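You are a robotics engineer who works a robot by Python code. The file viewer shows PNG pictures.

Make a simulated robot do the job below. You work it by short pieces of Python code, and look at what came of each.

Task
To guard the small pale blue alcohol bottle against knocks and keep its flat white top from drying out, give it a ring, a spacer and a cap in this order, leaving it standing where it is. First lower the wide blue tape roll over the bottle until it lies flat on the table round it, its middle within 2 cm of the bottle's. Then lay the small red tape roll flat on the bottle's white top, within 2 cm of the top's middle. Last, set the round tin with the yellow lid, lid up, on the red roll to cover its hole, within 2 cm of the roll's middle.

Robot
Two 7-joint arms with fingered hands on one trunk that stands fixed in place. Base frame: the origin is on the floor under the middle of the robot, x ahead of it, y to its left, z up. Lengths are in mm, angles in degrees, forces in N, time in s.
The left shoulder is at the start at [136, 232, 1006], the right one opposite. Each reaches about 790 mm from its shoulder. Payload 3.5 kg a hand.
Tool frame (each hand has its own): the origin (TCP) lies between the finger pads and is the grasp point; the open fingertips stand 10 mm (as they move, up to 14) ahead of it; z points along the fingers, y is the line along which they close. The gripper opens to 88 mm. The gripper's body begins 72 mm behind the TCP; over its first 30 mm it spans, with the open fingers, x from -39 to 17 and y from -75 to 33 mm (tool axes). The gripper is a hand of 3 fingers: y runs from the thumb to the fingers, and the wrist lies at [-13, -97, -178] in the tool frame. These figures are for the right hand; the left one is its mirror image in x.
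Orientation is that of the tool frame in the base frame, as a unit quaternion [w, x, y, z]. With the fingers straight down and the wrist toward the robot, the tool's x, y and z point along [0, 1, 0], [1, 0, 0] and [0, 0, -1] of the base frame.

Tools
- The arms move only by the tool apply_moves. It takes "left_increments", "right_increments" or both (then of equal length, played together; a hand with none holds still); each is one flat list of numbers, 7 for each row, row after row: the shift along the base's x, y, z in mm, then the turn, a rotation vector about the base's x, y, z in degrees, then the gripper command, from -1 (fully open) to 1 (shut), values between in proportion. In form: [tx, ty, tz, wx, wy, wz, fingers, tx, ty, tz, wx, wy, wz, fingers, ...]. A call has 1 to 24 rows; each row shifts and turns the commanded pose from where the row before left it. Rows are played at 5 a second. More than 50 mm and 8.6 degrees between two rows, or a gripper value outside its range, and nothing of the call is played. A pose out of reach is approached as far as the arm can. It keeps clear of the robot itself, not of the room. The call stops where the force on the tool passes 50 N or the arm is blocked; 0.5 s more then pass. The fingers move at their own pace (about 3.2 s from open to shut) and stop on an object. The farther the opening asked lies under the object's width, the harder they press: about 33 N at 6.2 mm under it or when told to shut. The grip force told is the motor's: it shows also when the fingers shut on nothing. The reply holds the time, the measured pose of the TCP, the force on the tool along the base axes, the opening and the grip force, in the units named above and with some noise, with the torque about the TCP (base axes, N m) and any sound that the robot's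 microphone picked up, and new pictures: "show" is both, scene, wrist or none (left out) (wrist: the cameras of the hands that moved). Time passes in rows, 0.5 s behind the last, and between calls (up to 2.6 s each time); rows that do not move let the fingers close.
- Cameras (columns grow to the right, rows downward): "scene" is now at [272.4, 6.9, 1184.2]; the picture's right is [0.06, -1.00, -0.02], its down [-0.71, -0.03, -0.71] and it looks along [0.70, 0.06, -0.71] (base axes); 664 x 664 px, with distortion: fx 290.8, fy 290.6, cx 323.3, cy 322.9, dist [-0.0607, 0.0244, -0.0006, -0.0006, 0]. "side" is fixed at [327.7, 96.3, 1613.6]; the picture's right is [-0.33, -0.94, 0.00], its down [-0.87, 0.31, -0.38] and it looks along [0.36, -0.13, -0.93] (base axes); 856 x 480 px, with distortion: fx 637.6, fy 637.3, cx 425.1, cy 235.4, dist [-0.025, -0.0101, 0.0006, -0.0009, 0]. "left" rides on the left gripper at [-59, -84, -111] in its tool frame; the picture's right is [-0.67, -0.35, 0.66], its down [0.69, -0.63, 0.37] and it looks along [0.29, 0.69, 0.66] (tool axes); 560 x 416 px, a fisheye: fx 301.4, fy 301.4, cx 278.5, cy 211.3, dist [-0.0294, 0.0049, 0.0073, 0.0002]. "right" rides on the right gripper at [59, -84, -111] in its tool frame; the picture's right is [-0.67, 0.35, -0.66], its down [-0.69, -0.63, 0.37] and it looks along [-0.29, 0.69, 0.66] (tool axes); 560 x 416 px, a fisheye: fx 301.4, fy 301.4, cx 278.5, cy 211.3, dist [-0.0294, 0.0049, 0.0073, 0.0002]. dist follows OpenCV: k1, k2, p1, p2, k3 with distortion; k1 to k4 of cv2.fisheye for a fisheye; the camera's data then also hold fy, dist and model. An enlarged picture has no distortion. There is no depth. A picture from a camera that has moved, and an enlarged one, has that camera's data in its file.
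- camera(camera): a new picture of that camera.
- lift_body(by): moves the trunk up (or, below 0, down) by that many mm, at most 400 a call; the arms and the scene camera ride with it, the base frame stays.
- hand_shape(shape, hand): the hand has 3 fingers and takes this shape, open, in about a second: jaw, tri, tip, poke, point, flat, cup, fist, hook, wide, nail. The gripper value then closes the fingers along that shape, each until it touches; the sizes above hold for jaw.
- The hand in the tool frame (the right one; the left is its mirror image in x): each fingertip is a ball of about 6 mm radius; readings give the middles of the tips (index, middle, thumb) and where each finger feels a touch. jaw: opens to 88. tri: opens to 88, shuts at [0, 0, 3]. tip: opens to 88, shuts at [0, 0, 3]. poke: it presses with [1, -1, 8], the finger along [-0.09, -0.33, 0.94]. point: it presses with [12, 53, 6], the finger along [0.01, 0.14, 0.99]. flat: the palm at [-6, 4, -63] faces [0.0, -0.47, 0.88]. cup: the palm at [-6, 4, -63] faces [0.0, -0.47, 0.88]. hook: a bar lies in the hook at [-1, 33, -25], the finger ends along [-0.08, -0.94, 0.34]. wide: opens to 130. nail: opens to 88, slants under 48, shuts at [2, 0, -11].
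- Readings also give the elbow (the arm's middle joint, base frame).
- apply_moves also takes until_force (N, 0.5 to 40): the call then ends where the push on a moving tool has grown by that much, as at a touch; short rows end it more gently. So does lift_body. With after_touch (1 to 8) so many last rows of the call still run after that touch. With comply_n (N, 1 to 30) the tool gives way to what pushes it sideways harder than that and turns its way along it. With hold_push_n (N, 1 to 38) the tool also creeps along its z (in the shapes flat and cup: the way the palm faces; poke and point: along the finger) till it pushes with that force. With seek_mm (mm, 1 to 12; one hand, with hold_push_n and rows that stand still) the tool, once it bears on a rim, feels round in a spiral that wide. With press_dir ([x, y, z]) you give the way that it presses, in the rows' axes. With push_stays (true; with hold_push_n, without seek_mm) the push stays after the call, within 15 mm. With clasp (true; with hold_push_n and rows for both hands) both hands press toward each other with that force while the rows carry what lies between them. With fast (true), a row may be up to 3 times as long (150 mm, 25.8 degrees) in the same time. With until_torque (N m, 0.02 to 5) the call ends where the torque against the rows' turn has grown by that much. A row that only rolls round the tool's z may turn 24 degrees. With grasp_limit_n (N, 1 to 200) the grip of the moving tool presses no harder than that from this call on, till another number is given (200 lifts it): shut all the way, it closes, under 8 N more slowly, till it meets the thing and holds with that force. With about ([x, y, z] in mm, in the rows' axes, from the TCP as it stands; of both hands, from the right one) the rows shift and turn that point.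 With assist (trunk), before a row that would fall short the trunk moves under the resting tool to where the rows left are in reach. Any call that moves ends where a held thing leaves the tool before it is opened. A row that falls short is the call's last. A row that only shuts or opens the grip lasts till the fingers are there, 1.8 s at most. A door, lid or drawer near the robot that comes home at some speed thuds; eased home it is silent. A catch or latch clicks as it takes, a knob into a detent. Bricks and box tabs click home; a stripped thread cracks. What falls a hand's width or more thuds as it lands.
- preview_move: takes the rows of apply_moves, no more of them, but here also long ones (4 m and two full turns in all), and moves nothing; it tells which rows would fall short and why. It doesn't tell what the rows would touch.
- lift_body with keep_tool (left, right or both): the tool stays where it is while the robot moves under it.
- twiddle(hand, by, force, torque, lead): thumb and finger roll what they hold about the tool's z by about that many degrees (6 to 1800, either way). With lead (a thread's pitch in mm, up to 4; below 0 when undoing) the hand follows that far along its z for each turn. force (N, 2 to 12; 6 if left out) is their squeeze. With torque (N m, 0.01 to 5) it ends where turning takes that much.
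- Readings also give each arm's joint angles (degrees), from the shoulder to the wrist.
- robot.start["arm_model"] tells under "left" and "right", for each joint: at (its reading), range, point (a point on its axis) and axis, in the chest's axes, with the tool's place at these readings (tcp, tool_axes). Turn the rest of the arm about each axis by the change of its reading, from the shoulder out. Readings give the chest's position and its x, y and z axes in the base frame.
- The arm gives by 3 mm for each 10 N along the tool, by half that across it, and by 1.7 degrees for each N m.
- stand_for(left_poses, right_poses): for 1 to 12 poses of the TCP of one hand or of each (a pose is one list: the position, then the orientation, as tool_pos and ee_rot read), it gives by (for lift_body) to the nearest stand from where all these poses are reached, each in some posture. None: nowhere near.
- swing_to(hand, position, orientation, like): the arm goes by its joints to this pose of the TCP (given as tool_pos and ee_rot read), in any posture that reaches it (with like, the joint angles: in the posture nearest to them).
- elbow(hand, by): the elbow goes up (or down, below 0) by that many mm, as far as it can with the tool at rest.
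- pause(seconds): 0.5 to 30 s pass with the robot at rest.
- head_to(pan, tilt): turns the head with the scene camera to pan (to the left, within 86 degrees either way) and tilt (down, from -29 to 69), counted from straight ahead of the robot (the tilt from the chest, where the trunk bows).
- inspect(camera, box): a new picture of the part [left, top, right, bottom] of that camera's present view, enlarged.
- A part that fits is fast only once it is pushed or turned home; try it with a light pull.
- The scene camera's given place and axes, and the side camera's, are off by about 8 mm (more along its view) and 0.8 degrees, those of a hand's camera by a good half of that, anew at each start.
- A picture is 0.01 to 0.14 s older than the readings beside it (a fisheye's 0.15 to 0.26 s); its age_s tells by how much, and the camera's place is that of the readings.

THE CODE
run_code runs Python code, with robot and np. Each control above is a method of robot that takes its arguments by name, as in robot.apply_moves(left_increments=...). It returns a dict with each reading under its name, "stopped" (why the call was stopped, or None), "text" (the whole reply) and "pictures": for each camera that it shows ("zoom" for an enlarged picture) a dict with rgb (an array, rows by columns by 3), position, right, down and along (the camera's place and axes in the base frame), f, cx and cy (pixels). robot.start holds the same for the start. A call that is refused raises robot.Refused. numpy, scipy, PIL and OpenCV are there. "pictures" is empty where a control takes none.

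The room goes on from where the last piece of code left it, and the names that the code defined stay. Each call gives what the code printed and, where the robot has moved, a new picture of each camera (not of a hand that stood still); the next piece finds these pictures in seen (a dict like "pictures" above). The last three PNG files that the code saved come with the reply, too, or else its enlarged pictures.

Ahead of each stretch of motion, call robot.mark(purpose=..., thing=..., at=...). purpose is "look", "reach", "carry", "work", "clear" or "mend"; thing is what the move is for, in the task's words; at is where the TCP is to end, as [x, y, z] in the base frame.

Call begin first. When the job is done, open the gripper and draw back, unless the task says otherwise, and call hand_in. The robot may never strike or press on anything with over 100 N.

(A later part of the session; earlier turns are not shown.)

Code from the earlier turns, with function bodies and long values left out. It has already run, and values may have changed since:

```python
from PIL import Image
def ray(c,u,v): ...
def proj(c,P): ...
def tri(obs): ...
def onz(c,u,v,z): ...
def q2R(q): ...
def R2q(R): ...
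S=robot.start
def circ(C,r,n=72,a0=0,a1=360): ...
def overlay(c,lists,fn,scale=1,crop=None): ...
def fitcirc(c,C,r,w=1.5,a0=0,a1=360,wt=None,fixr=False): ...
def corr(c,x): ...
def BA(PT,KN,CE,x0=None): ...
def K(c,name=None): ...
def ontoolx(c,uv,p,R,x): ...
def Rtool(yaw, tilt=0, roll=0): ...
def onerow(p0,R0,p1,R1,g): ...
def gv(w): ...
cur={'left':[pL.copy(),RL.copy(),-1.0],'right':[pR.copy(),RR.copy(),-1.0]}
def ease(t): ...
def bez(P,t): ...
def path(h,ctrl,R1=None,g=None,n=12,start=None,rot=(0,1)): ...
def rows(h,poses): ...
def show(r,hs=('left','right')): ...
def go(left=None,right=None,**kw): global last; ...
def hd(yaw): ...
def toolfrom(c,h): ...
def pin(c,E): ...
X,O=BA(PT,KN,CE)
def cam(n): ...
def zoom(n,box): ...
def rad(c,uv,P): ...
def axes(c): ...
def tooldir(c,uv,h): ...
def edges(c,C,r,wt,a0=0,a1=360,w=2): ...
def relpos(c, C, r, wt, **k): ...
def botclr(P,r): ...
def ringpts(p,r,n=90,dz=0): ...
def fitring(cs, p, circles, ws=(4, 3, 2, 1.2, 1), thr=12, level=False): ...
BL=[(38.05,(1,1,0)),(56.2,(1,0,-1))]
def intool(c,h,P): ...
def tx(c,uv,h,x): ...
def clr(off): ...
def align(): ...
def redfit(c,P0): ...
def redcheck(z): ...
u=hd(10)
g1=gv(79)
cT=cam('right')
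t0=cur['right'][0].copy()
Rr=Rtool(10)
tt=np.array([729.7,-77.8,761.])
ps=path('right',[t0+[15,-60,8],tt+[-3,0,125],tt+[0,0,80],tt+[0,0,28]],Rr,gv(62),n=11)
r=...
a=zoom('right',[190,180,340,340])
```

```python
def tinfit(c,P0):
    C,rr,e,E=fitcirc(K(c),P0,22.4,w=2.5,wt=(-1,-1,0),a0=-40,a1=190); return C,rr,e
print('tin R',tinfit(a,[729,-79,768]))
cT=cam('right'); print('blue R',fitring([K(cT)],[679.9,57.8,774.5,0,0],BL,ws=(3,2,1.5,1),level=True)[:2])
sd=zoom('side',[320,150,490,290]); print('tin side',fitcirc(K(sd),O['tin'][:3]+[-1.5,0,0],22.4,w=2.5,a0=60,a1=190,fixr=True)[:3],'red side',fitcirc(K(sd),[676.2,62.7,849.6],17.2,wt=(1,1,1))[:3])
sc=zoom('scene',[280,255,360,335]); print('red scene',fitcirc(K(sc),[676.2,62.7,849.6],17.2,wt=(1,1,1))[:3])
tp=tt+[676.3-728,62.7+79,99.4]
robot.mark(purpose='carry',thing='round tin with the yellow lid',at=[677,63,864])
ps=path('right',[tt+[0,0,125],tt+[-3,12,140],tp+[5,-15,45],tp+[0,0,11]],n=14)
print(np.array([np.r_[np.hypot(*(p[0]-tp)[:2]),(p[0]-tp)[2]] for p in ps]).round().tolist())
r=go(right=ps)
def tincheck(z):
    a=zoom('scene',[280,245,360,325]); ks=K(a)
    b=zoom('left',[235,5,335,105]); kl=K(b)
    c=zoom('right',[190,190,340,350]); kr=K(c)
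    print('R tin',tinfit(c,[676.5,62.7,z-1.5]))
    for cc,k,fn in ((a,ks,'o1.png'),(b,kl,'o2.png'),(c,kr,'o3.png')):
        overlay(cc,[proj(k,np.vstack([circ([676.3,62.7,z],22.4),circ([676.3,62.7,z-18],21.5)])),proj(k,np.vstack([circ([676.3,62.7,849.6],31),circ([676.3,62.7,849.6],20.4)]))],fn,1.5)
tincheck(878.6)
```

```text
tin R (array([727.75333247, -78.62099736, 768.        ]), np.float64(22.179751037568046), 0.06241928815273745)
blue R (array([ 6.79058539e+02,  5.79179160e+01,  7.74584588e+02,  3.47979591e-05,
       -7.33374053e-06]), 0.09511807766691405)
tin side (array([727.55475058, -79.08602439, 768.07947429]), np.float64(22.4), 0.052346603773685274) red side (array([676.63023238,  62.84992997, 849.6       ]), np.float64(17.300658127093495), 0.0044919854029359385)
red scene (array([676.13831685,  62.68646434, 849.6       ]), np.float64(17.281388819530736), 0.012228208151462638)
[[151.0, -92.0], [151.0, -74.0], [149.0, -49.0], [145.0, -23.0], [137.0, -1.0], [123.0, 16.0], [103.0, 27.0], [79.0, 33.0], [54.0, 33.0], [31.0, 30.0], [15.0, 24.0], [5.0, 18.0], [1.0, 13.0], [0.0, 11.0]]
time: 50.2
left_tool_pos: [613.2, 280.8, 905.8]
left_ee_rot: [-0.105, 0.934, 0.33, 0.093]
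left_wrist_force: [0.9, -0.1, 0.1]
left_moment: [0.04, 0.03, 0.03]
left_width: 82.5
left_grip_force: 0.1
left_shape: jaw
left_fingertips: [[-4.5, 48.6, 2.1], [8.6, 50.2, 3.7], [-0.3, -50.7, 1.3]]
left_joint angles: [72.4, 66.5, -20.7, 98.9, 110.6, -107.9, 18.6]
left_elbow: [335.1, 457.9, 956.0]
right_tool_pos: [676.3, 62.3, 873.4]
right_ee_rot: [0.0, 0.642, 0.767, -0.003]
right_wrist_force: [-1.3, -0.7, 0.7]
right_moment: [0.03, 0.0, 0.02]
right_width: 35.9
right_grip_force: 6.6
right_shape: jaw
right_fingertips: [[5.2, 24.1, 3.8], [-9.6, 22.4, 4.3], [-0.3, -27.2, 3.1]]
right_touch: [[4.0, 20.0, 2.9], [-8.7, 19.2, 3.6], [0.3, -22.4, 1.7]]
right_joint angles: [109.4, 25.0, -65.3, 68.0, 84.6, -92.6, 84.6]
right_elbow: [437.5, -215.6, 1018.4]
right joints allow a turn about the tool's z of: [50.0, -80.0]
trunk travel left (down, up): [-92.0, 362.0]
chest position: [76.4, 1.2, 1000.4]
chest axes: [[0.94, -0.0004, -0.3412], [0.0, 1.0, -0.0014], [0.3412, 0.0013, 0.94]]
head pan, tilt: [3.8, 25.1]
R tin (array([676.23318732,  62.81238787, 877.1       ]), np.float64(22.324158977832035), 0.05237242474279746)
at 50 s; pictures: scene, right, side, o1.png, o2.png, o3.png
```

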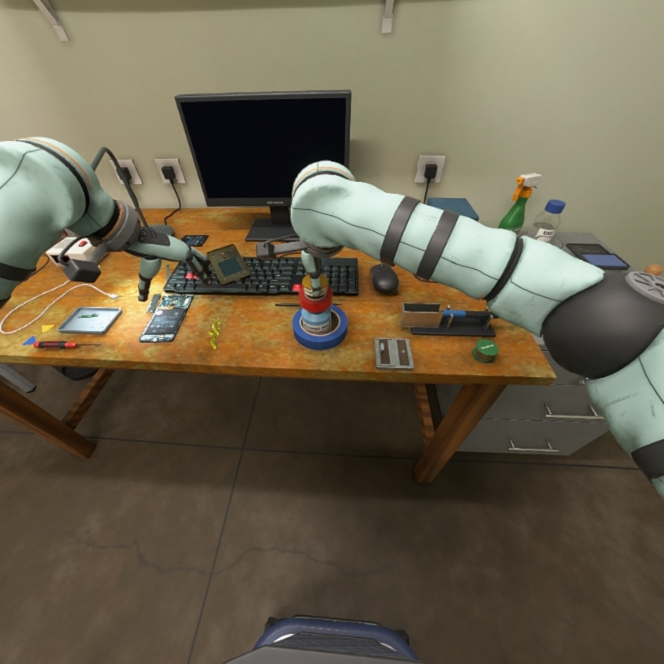

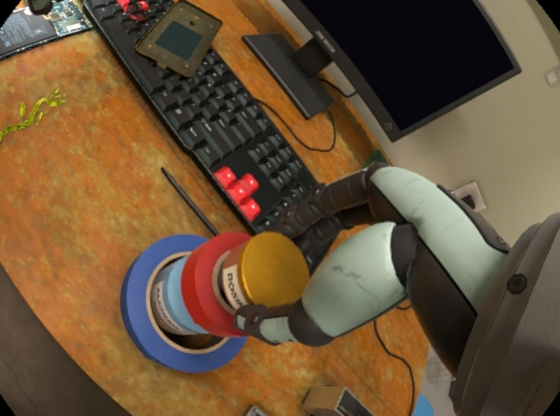

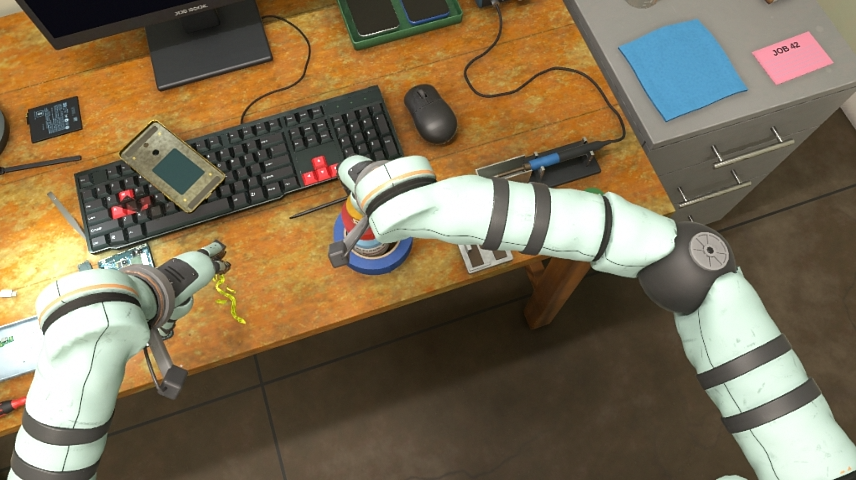

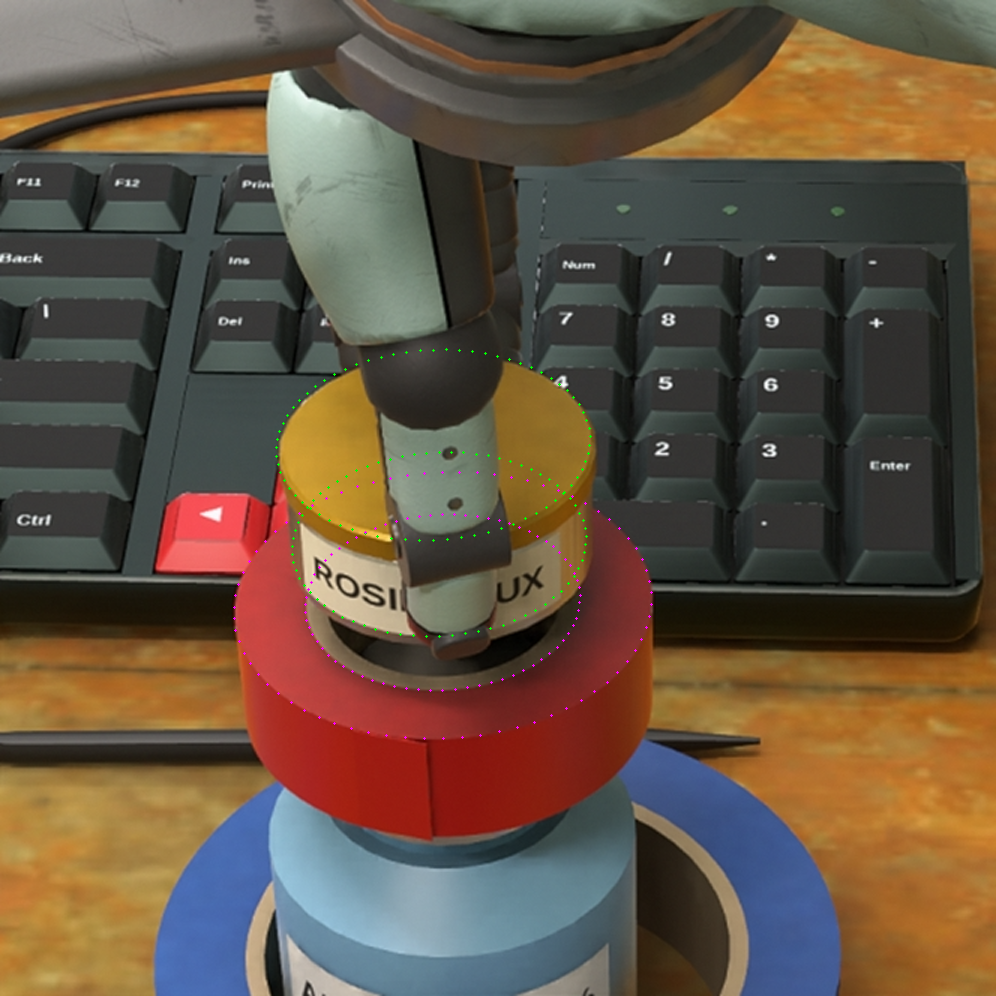

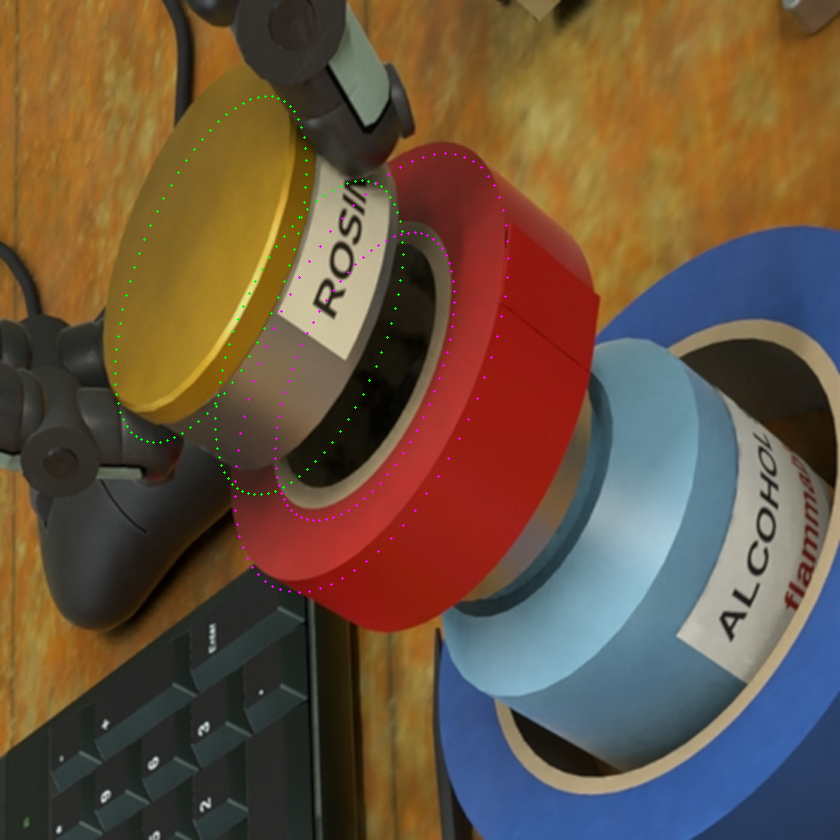

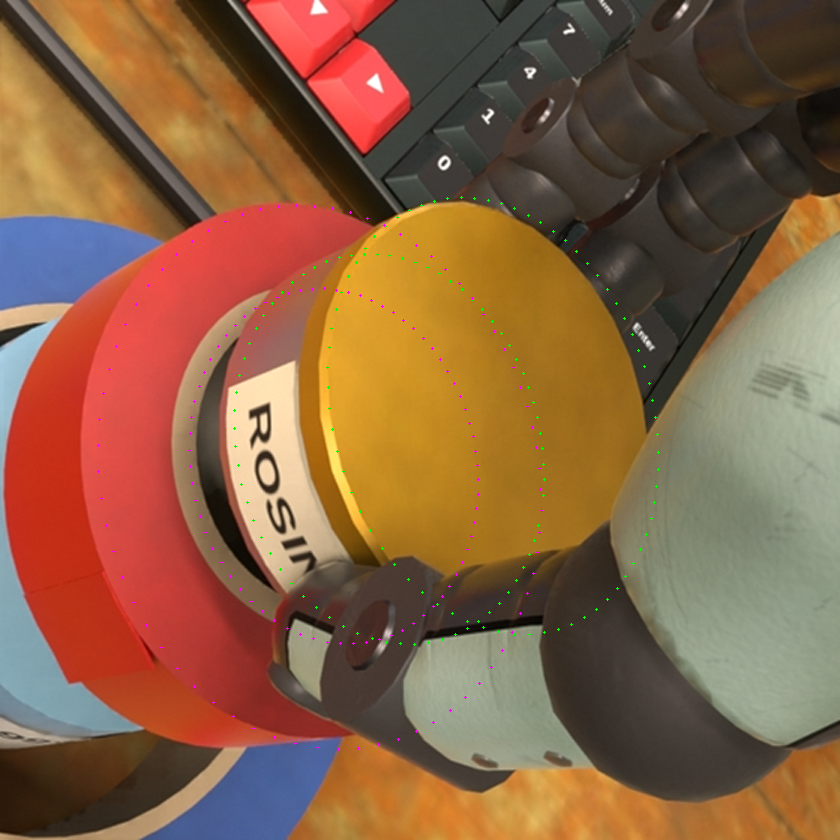

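```python
t0=cur['right'][0].copy()
r=go(right=[[t0+[1.3*min(1,z/5),0.4,-z],Rr,1.0] for z in (2.5,6,9,10.7,11.7,12.3)],until_force=2.5)
tincheck(867.6)
```

```text
time: 51.8
left_tool_pos: [613.1, 280.8, 905.8]
left_ee_rot: [-0.105, 0.934, 0.33, 0.093]
left_wrist_force: [-0.5, -0.6, 0.3]
left_moment: [-0.02, -0.02, -0.02]
left_width: 82.5
left_grip_force: 0.1
left_shape: jaw
left_fingertips: [[-4.5, 48.6, 2.1], [8.6, 50.2, 3.7], [-0.3, -50.7, 1.3]]
left_joint angles: [72.3, 66.5, -20.7, 98.9, 110.6, -107.9, 18.6]
left_elbow: [335.1, 457.9, 956.0]
right_tool_pos: [679.2, 63.5, 861.8]
right_ee_rot: [0.0, 0.642, 0.767, -0.003]
right_wrist_force: [0.0, 0.0, 1.7]
right_moment: [0.01, -0.01, -0.01]
right_width: 35.9
right_grip_force: 6.3
right_shape: jaw
right_fingertips: [[5.0, 23.9, 2.6], [-9.6, 22.4, 4.3], [-0.3, -27.2, 3.1]]
right_touch: [[4.1, 19.7, 2.7], [-7.6, 17.9, 4.4], [-0.1, -22.8, 1.7]]
right_joint angles: [108.3, 24.6, -65.6, 67.6, 83.2, -91.3, 84.3]
right_elbow: [434.7, -213.1, 1010.5]
right joints allow a turn about the tool's z of: [50.0, -80.0]
trunk travel left (down, up): [-92.0, 362.0]
chest position: [76.1, 1.1, 1000.5]
chest axes: [[0.9401, -0.0005, -0.3409], [0.0, 1.0, -0.0013], [0.3409, 0.0012, 0.9401]]
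head pan, tilt: [3.8, 25.1]
R tin (array([678.58668001,  61.02283005, 866.1       ]), np.float64(22.850658326952185), 0.052441939124761916)
at 52 s; pictures: scene, right, side, o1.png, o2.png, o3.png
```

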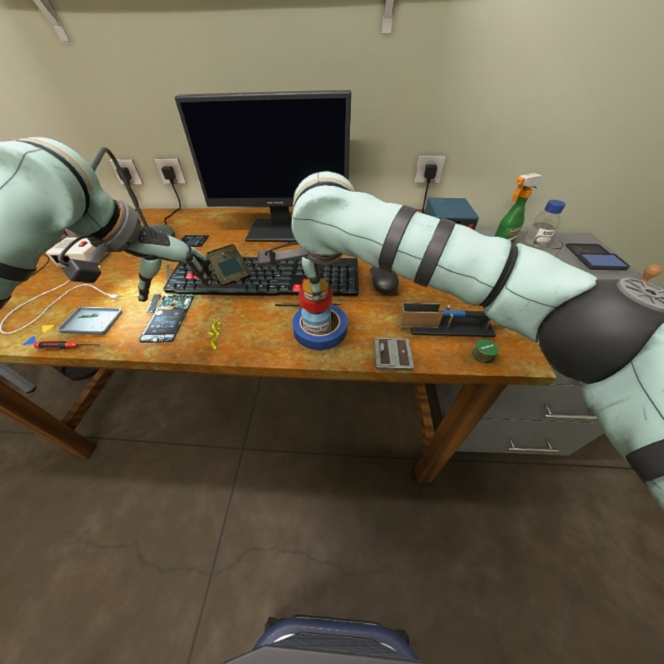

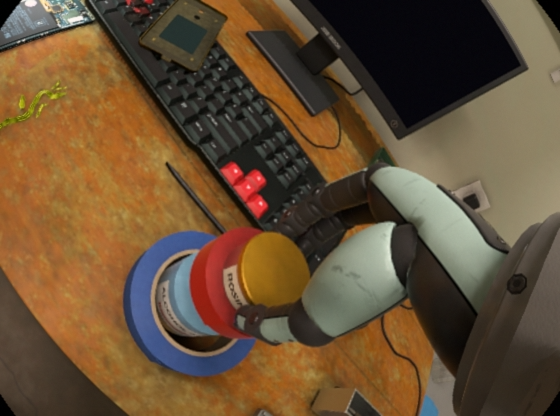

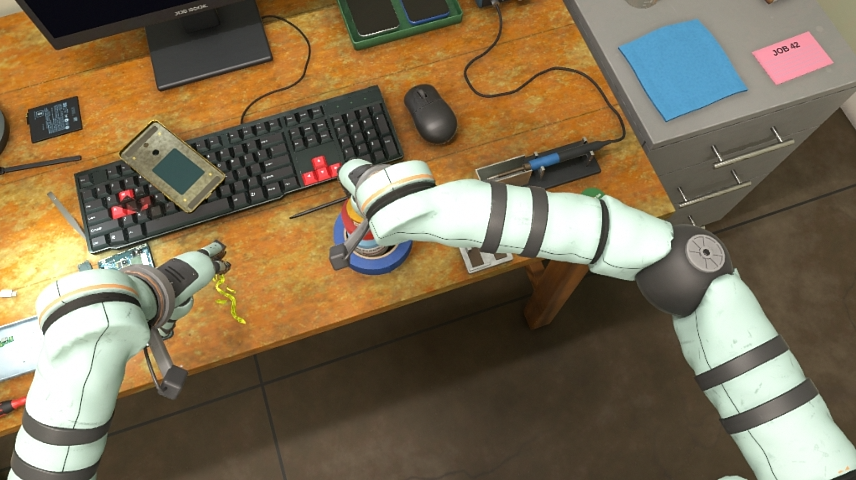

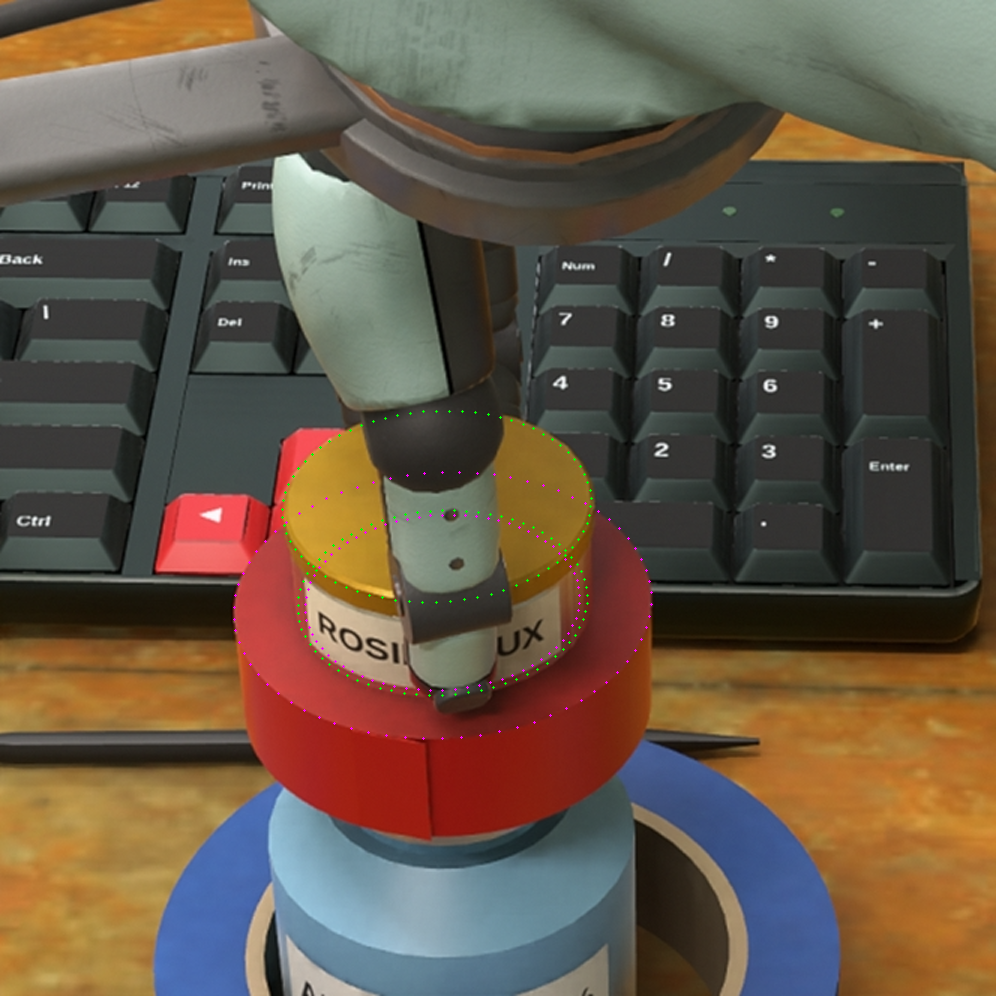

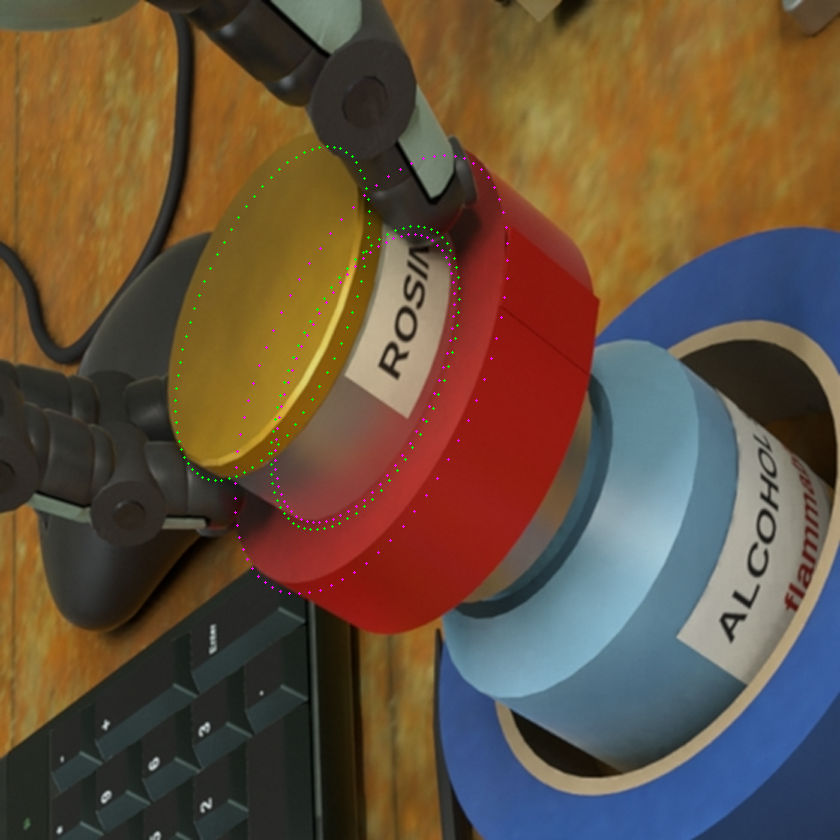

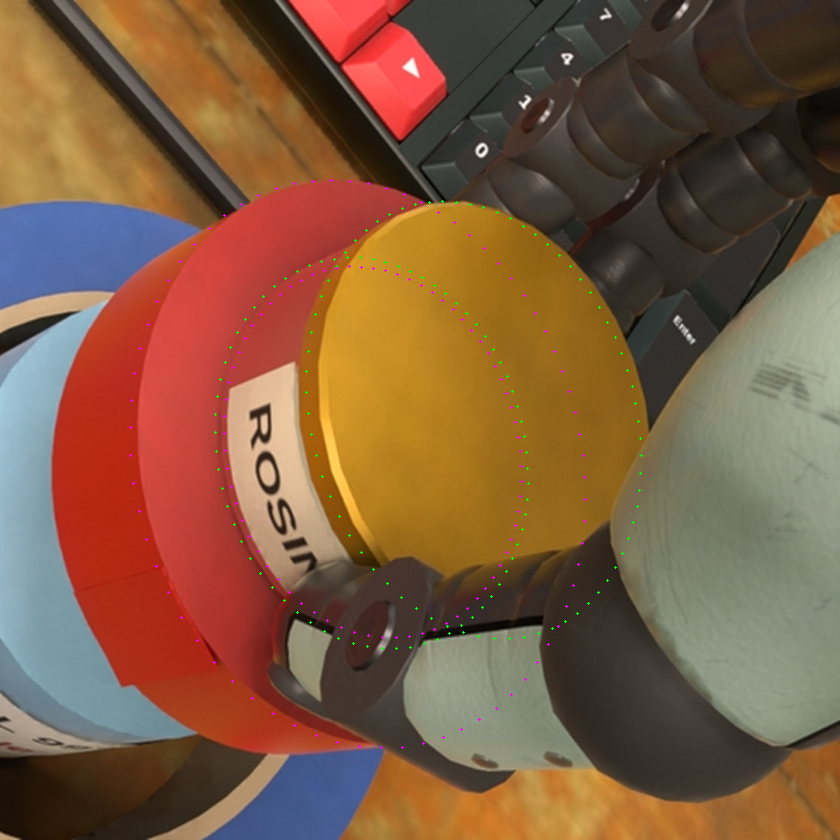

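```python
robot.mark(purpose='clear',thing='round tin with the yellow lid',at=[600,-150,950])
t0=cur['right'][0].copy(); u=hd(10); g1=gv(62)
ps=[[t0,Rr,g1]]+[[t0-1.0*u+[0,0,z],Rr,g] for z,g in ((1.5,g1),(5,-1.0),(13,-1.0),(25,-1.0),(40,-1.0))]
p0=ps[-1][0]; ctrl=[p0,p0+[0,-5,35],[625,-90,950],[600,-150,950]]
ps+=[[bez(ctrl,t),Rr,-1.0] for t in (0.14,0.28,0.42,0.56,0.7,0.82,0.92,0.98,1.0)]
r=go(right=ps)
sc=zoom('scene',[275,260,365,355]); sd=zoom('side',[300,175,450,285])
for c in (sc,sd):
    k=K(c)
    print(c['name'],'tin',fitcirc(k,[676.3,62.7,867.6],22.4,w=2)[:3])
    print('  red',fitcirc(k,[676.3,62.7,849.6],31,w=2)[:3])
    print('  bottle shoulder',fitcirc(k,[678,63.7,802.3],29,w=2,a0=130,a1=230,fixr=True)[:3])
    print('  blue',fitring([k],[679.9,57.8,774.5,0,0],BL,ws=(2,1.5,1,1))[0].round(2))
d=np.abs(cam('side')['rgb'].astype(float)-S['pictures']['side']['rgb']).mean(2)
Image.fromarray(sc['rgb']).save('o1.png');Image.fromarray(sd['rgb']).save('o2.png');Image.fromarray(np.clip(d*4,0,255).astype('uint8')).save('o3.png')
```

```text
time: 56.9
left_tool_pos: [613.2, 280.3, 905.9]
left_ee_rot: [-0.105, 0.933, 0.331, 0.094]
left_wrist_force: [0.1, -0.3, 0.3]
left_moment: [-0.01, 0.0, -0.02]
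left_width: 82.5
left_grip_force: 0.1
left_shape: jaw
left_fingertips: [[-4.5, 48.6, 2.1], [8.6, 50.2, 3.7], [-0.3, -50.7, 1.3]]
left_joint angles: [72.4, 66.5, -20.7, 98.8, 110.7, -107.9, 18.5]
left_elbow: [333.3, 457.5, 954.1]
right_tool_pos: [600.6, -150.7, 952.3]
right_ee_rot: [-0.001, 0.642, 0.767, -0.003]
right_wrist_force: [0.1, -0.3, -0.5]
right_moment: [0.02, -0.01, 0.07]
right_width: 79.0
right_grip_force: 0.1
right_shape: jaw
right_fingertips: [[4.6, 49.1, 2.9], [-9.3, 50.4, 2.4], [0.2, -50.5, 0.6]]
right_joint angles: [103.7, 67.8, -56.1, 107.9, 104.3, -100.2, 85.1]
right_elbow: [366.4, -423.5, 1053.2]
right joints allow a turn about the tool's z of: [100.0, -100.0]
trunk travel left (down, up): [-92.0, 362.0]
chest position: [76.0, 0.9, 999.9]
chest axes: [[0.9399, -0.0001, -0.3414], [0.0, 1.0, -0.0004], [0.3414, 0.0003, 0.9399]]
head pan, tilt: [3.8, 25.1]
scene tin (array([676.99890828,  62.55760325, 867.6       ]), np.float64(22.57550128779944), 0.10082032883950198)
  red (array([676.37903025,  62.71726759, 849.6       ]), np.float64(31.032089430890032), 0.10172089565719489)
  bottle shoulder (array([677.6960494 ,  63.62052515, 802.3       ]), np.float64(29.0), 0.005945554351376003)
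  blue [6.7976e+02 5.7750e+01 7.7399e+02 2.2000e-01 8.0000e-02]
side tin (array([676.96939721,  62.76408746, 867.6       ]), np.float64(22.31876984245683), 0.11331432767873117)
  red (array([676.72657663,  62.86537354, 849.6       ]), np.float64(31.04830352284841), 0.09330623427968199)
  bottle shoulder (array([677.86303168,  63.78973501, 802.3       ]), np.float64(29.0), 0.002791201762471829)
  blue [6.7935e+02 5.7690e+01 7.7375e+02 3.0000e-01 1.5000e-01]
at 58 s; pictures: scene, right, side, o1.png, o2.png, o3.png
```

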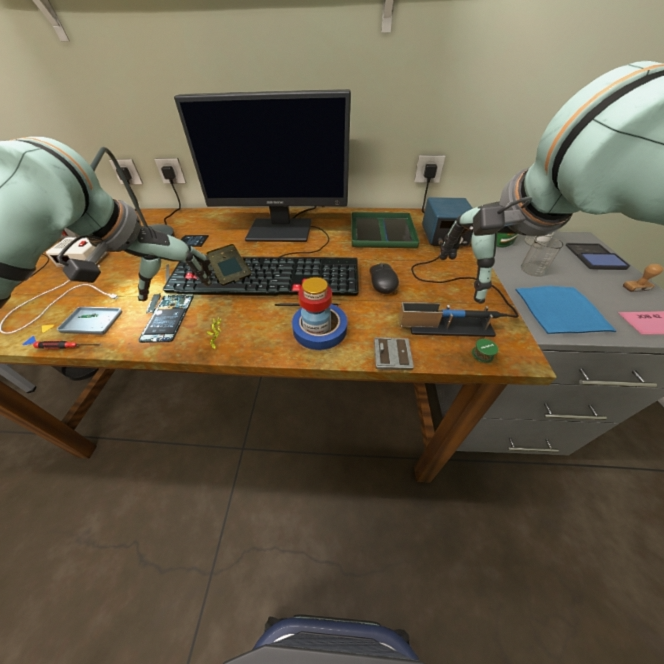

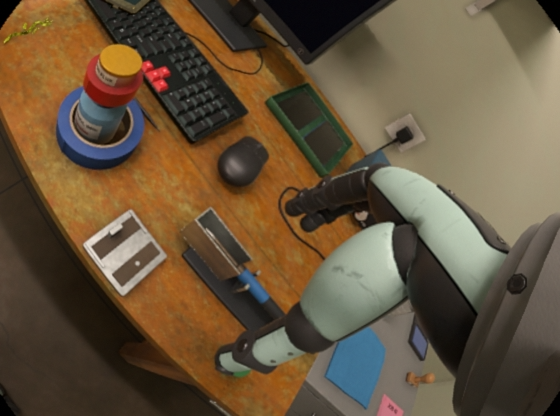

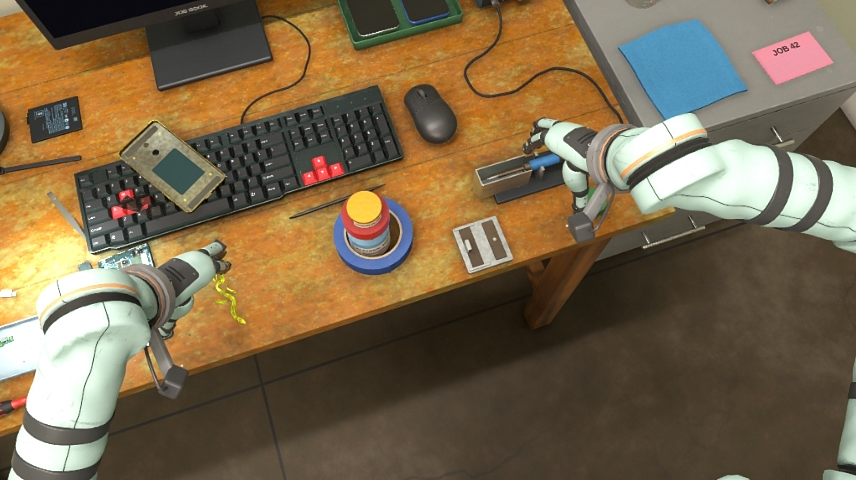

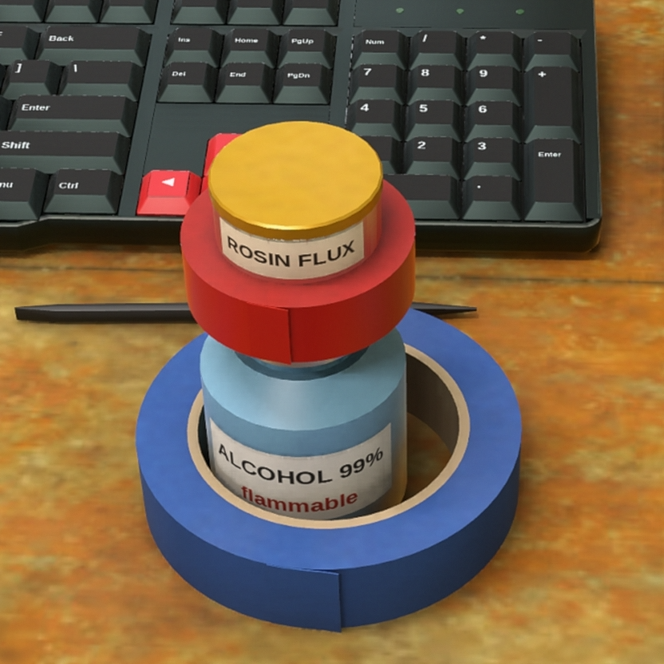

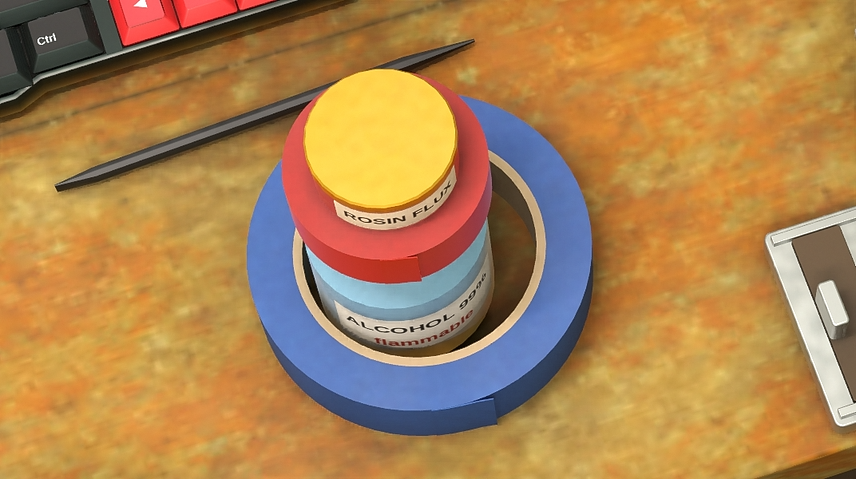

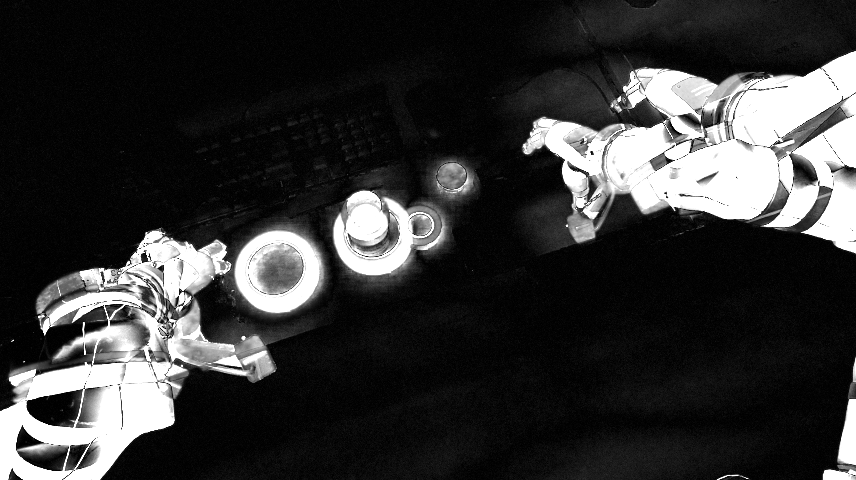

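Request:
hand_in()

```text
Handed in.
```

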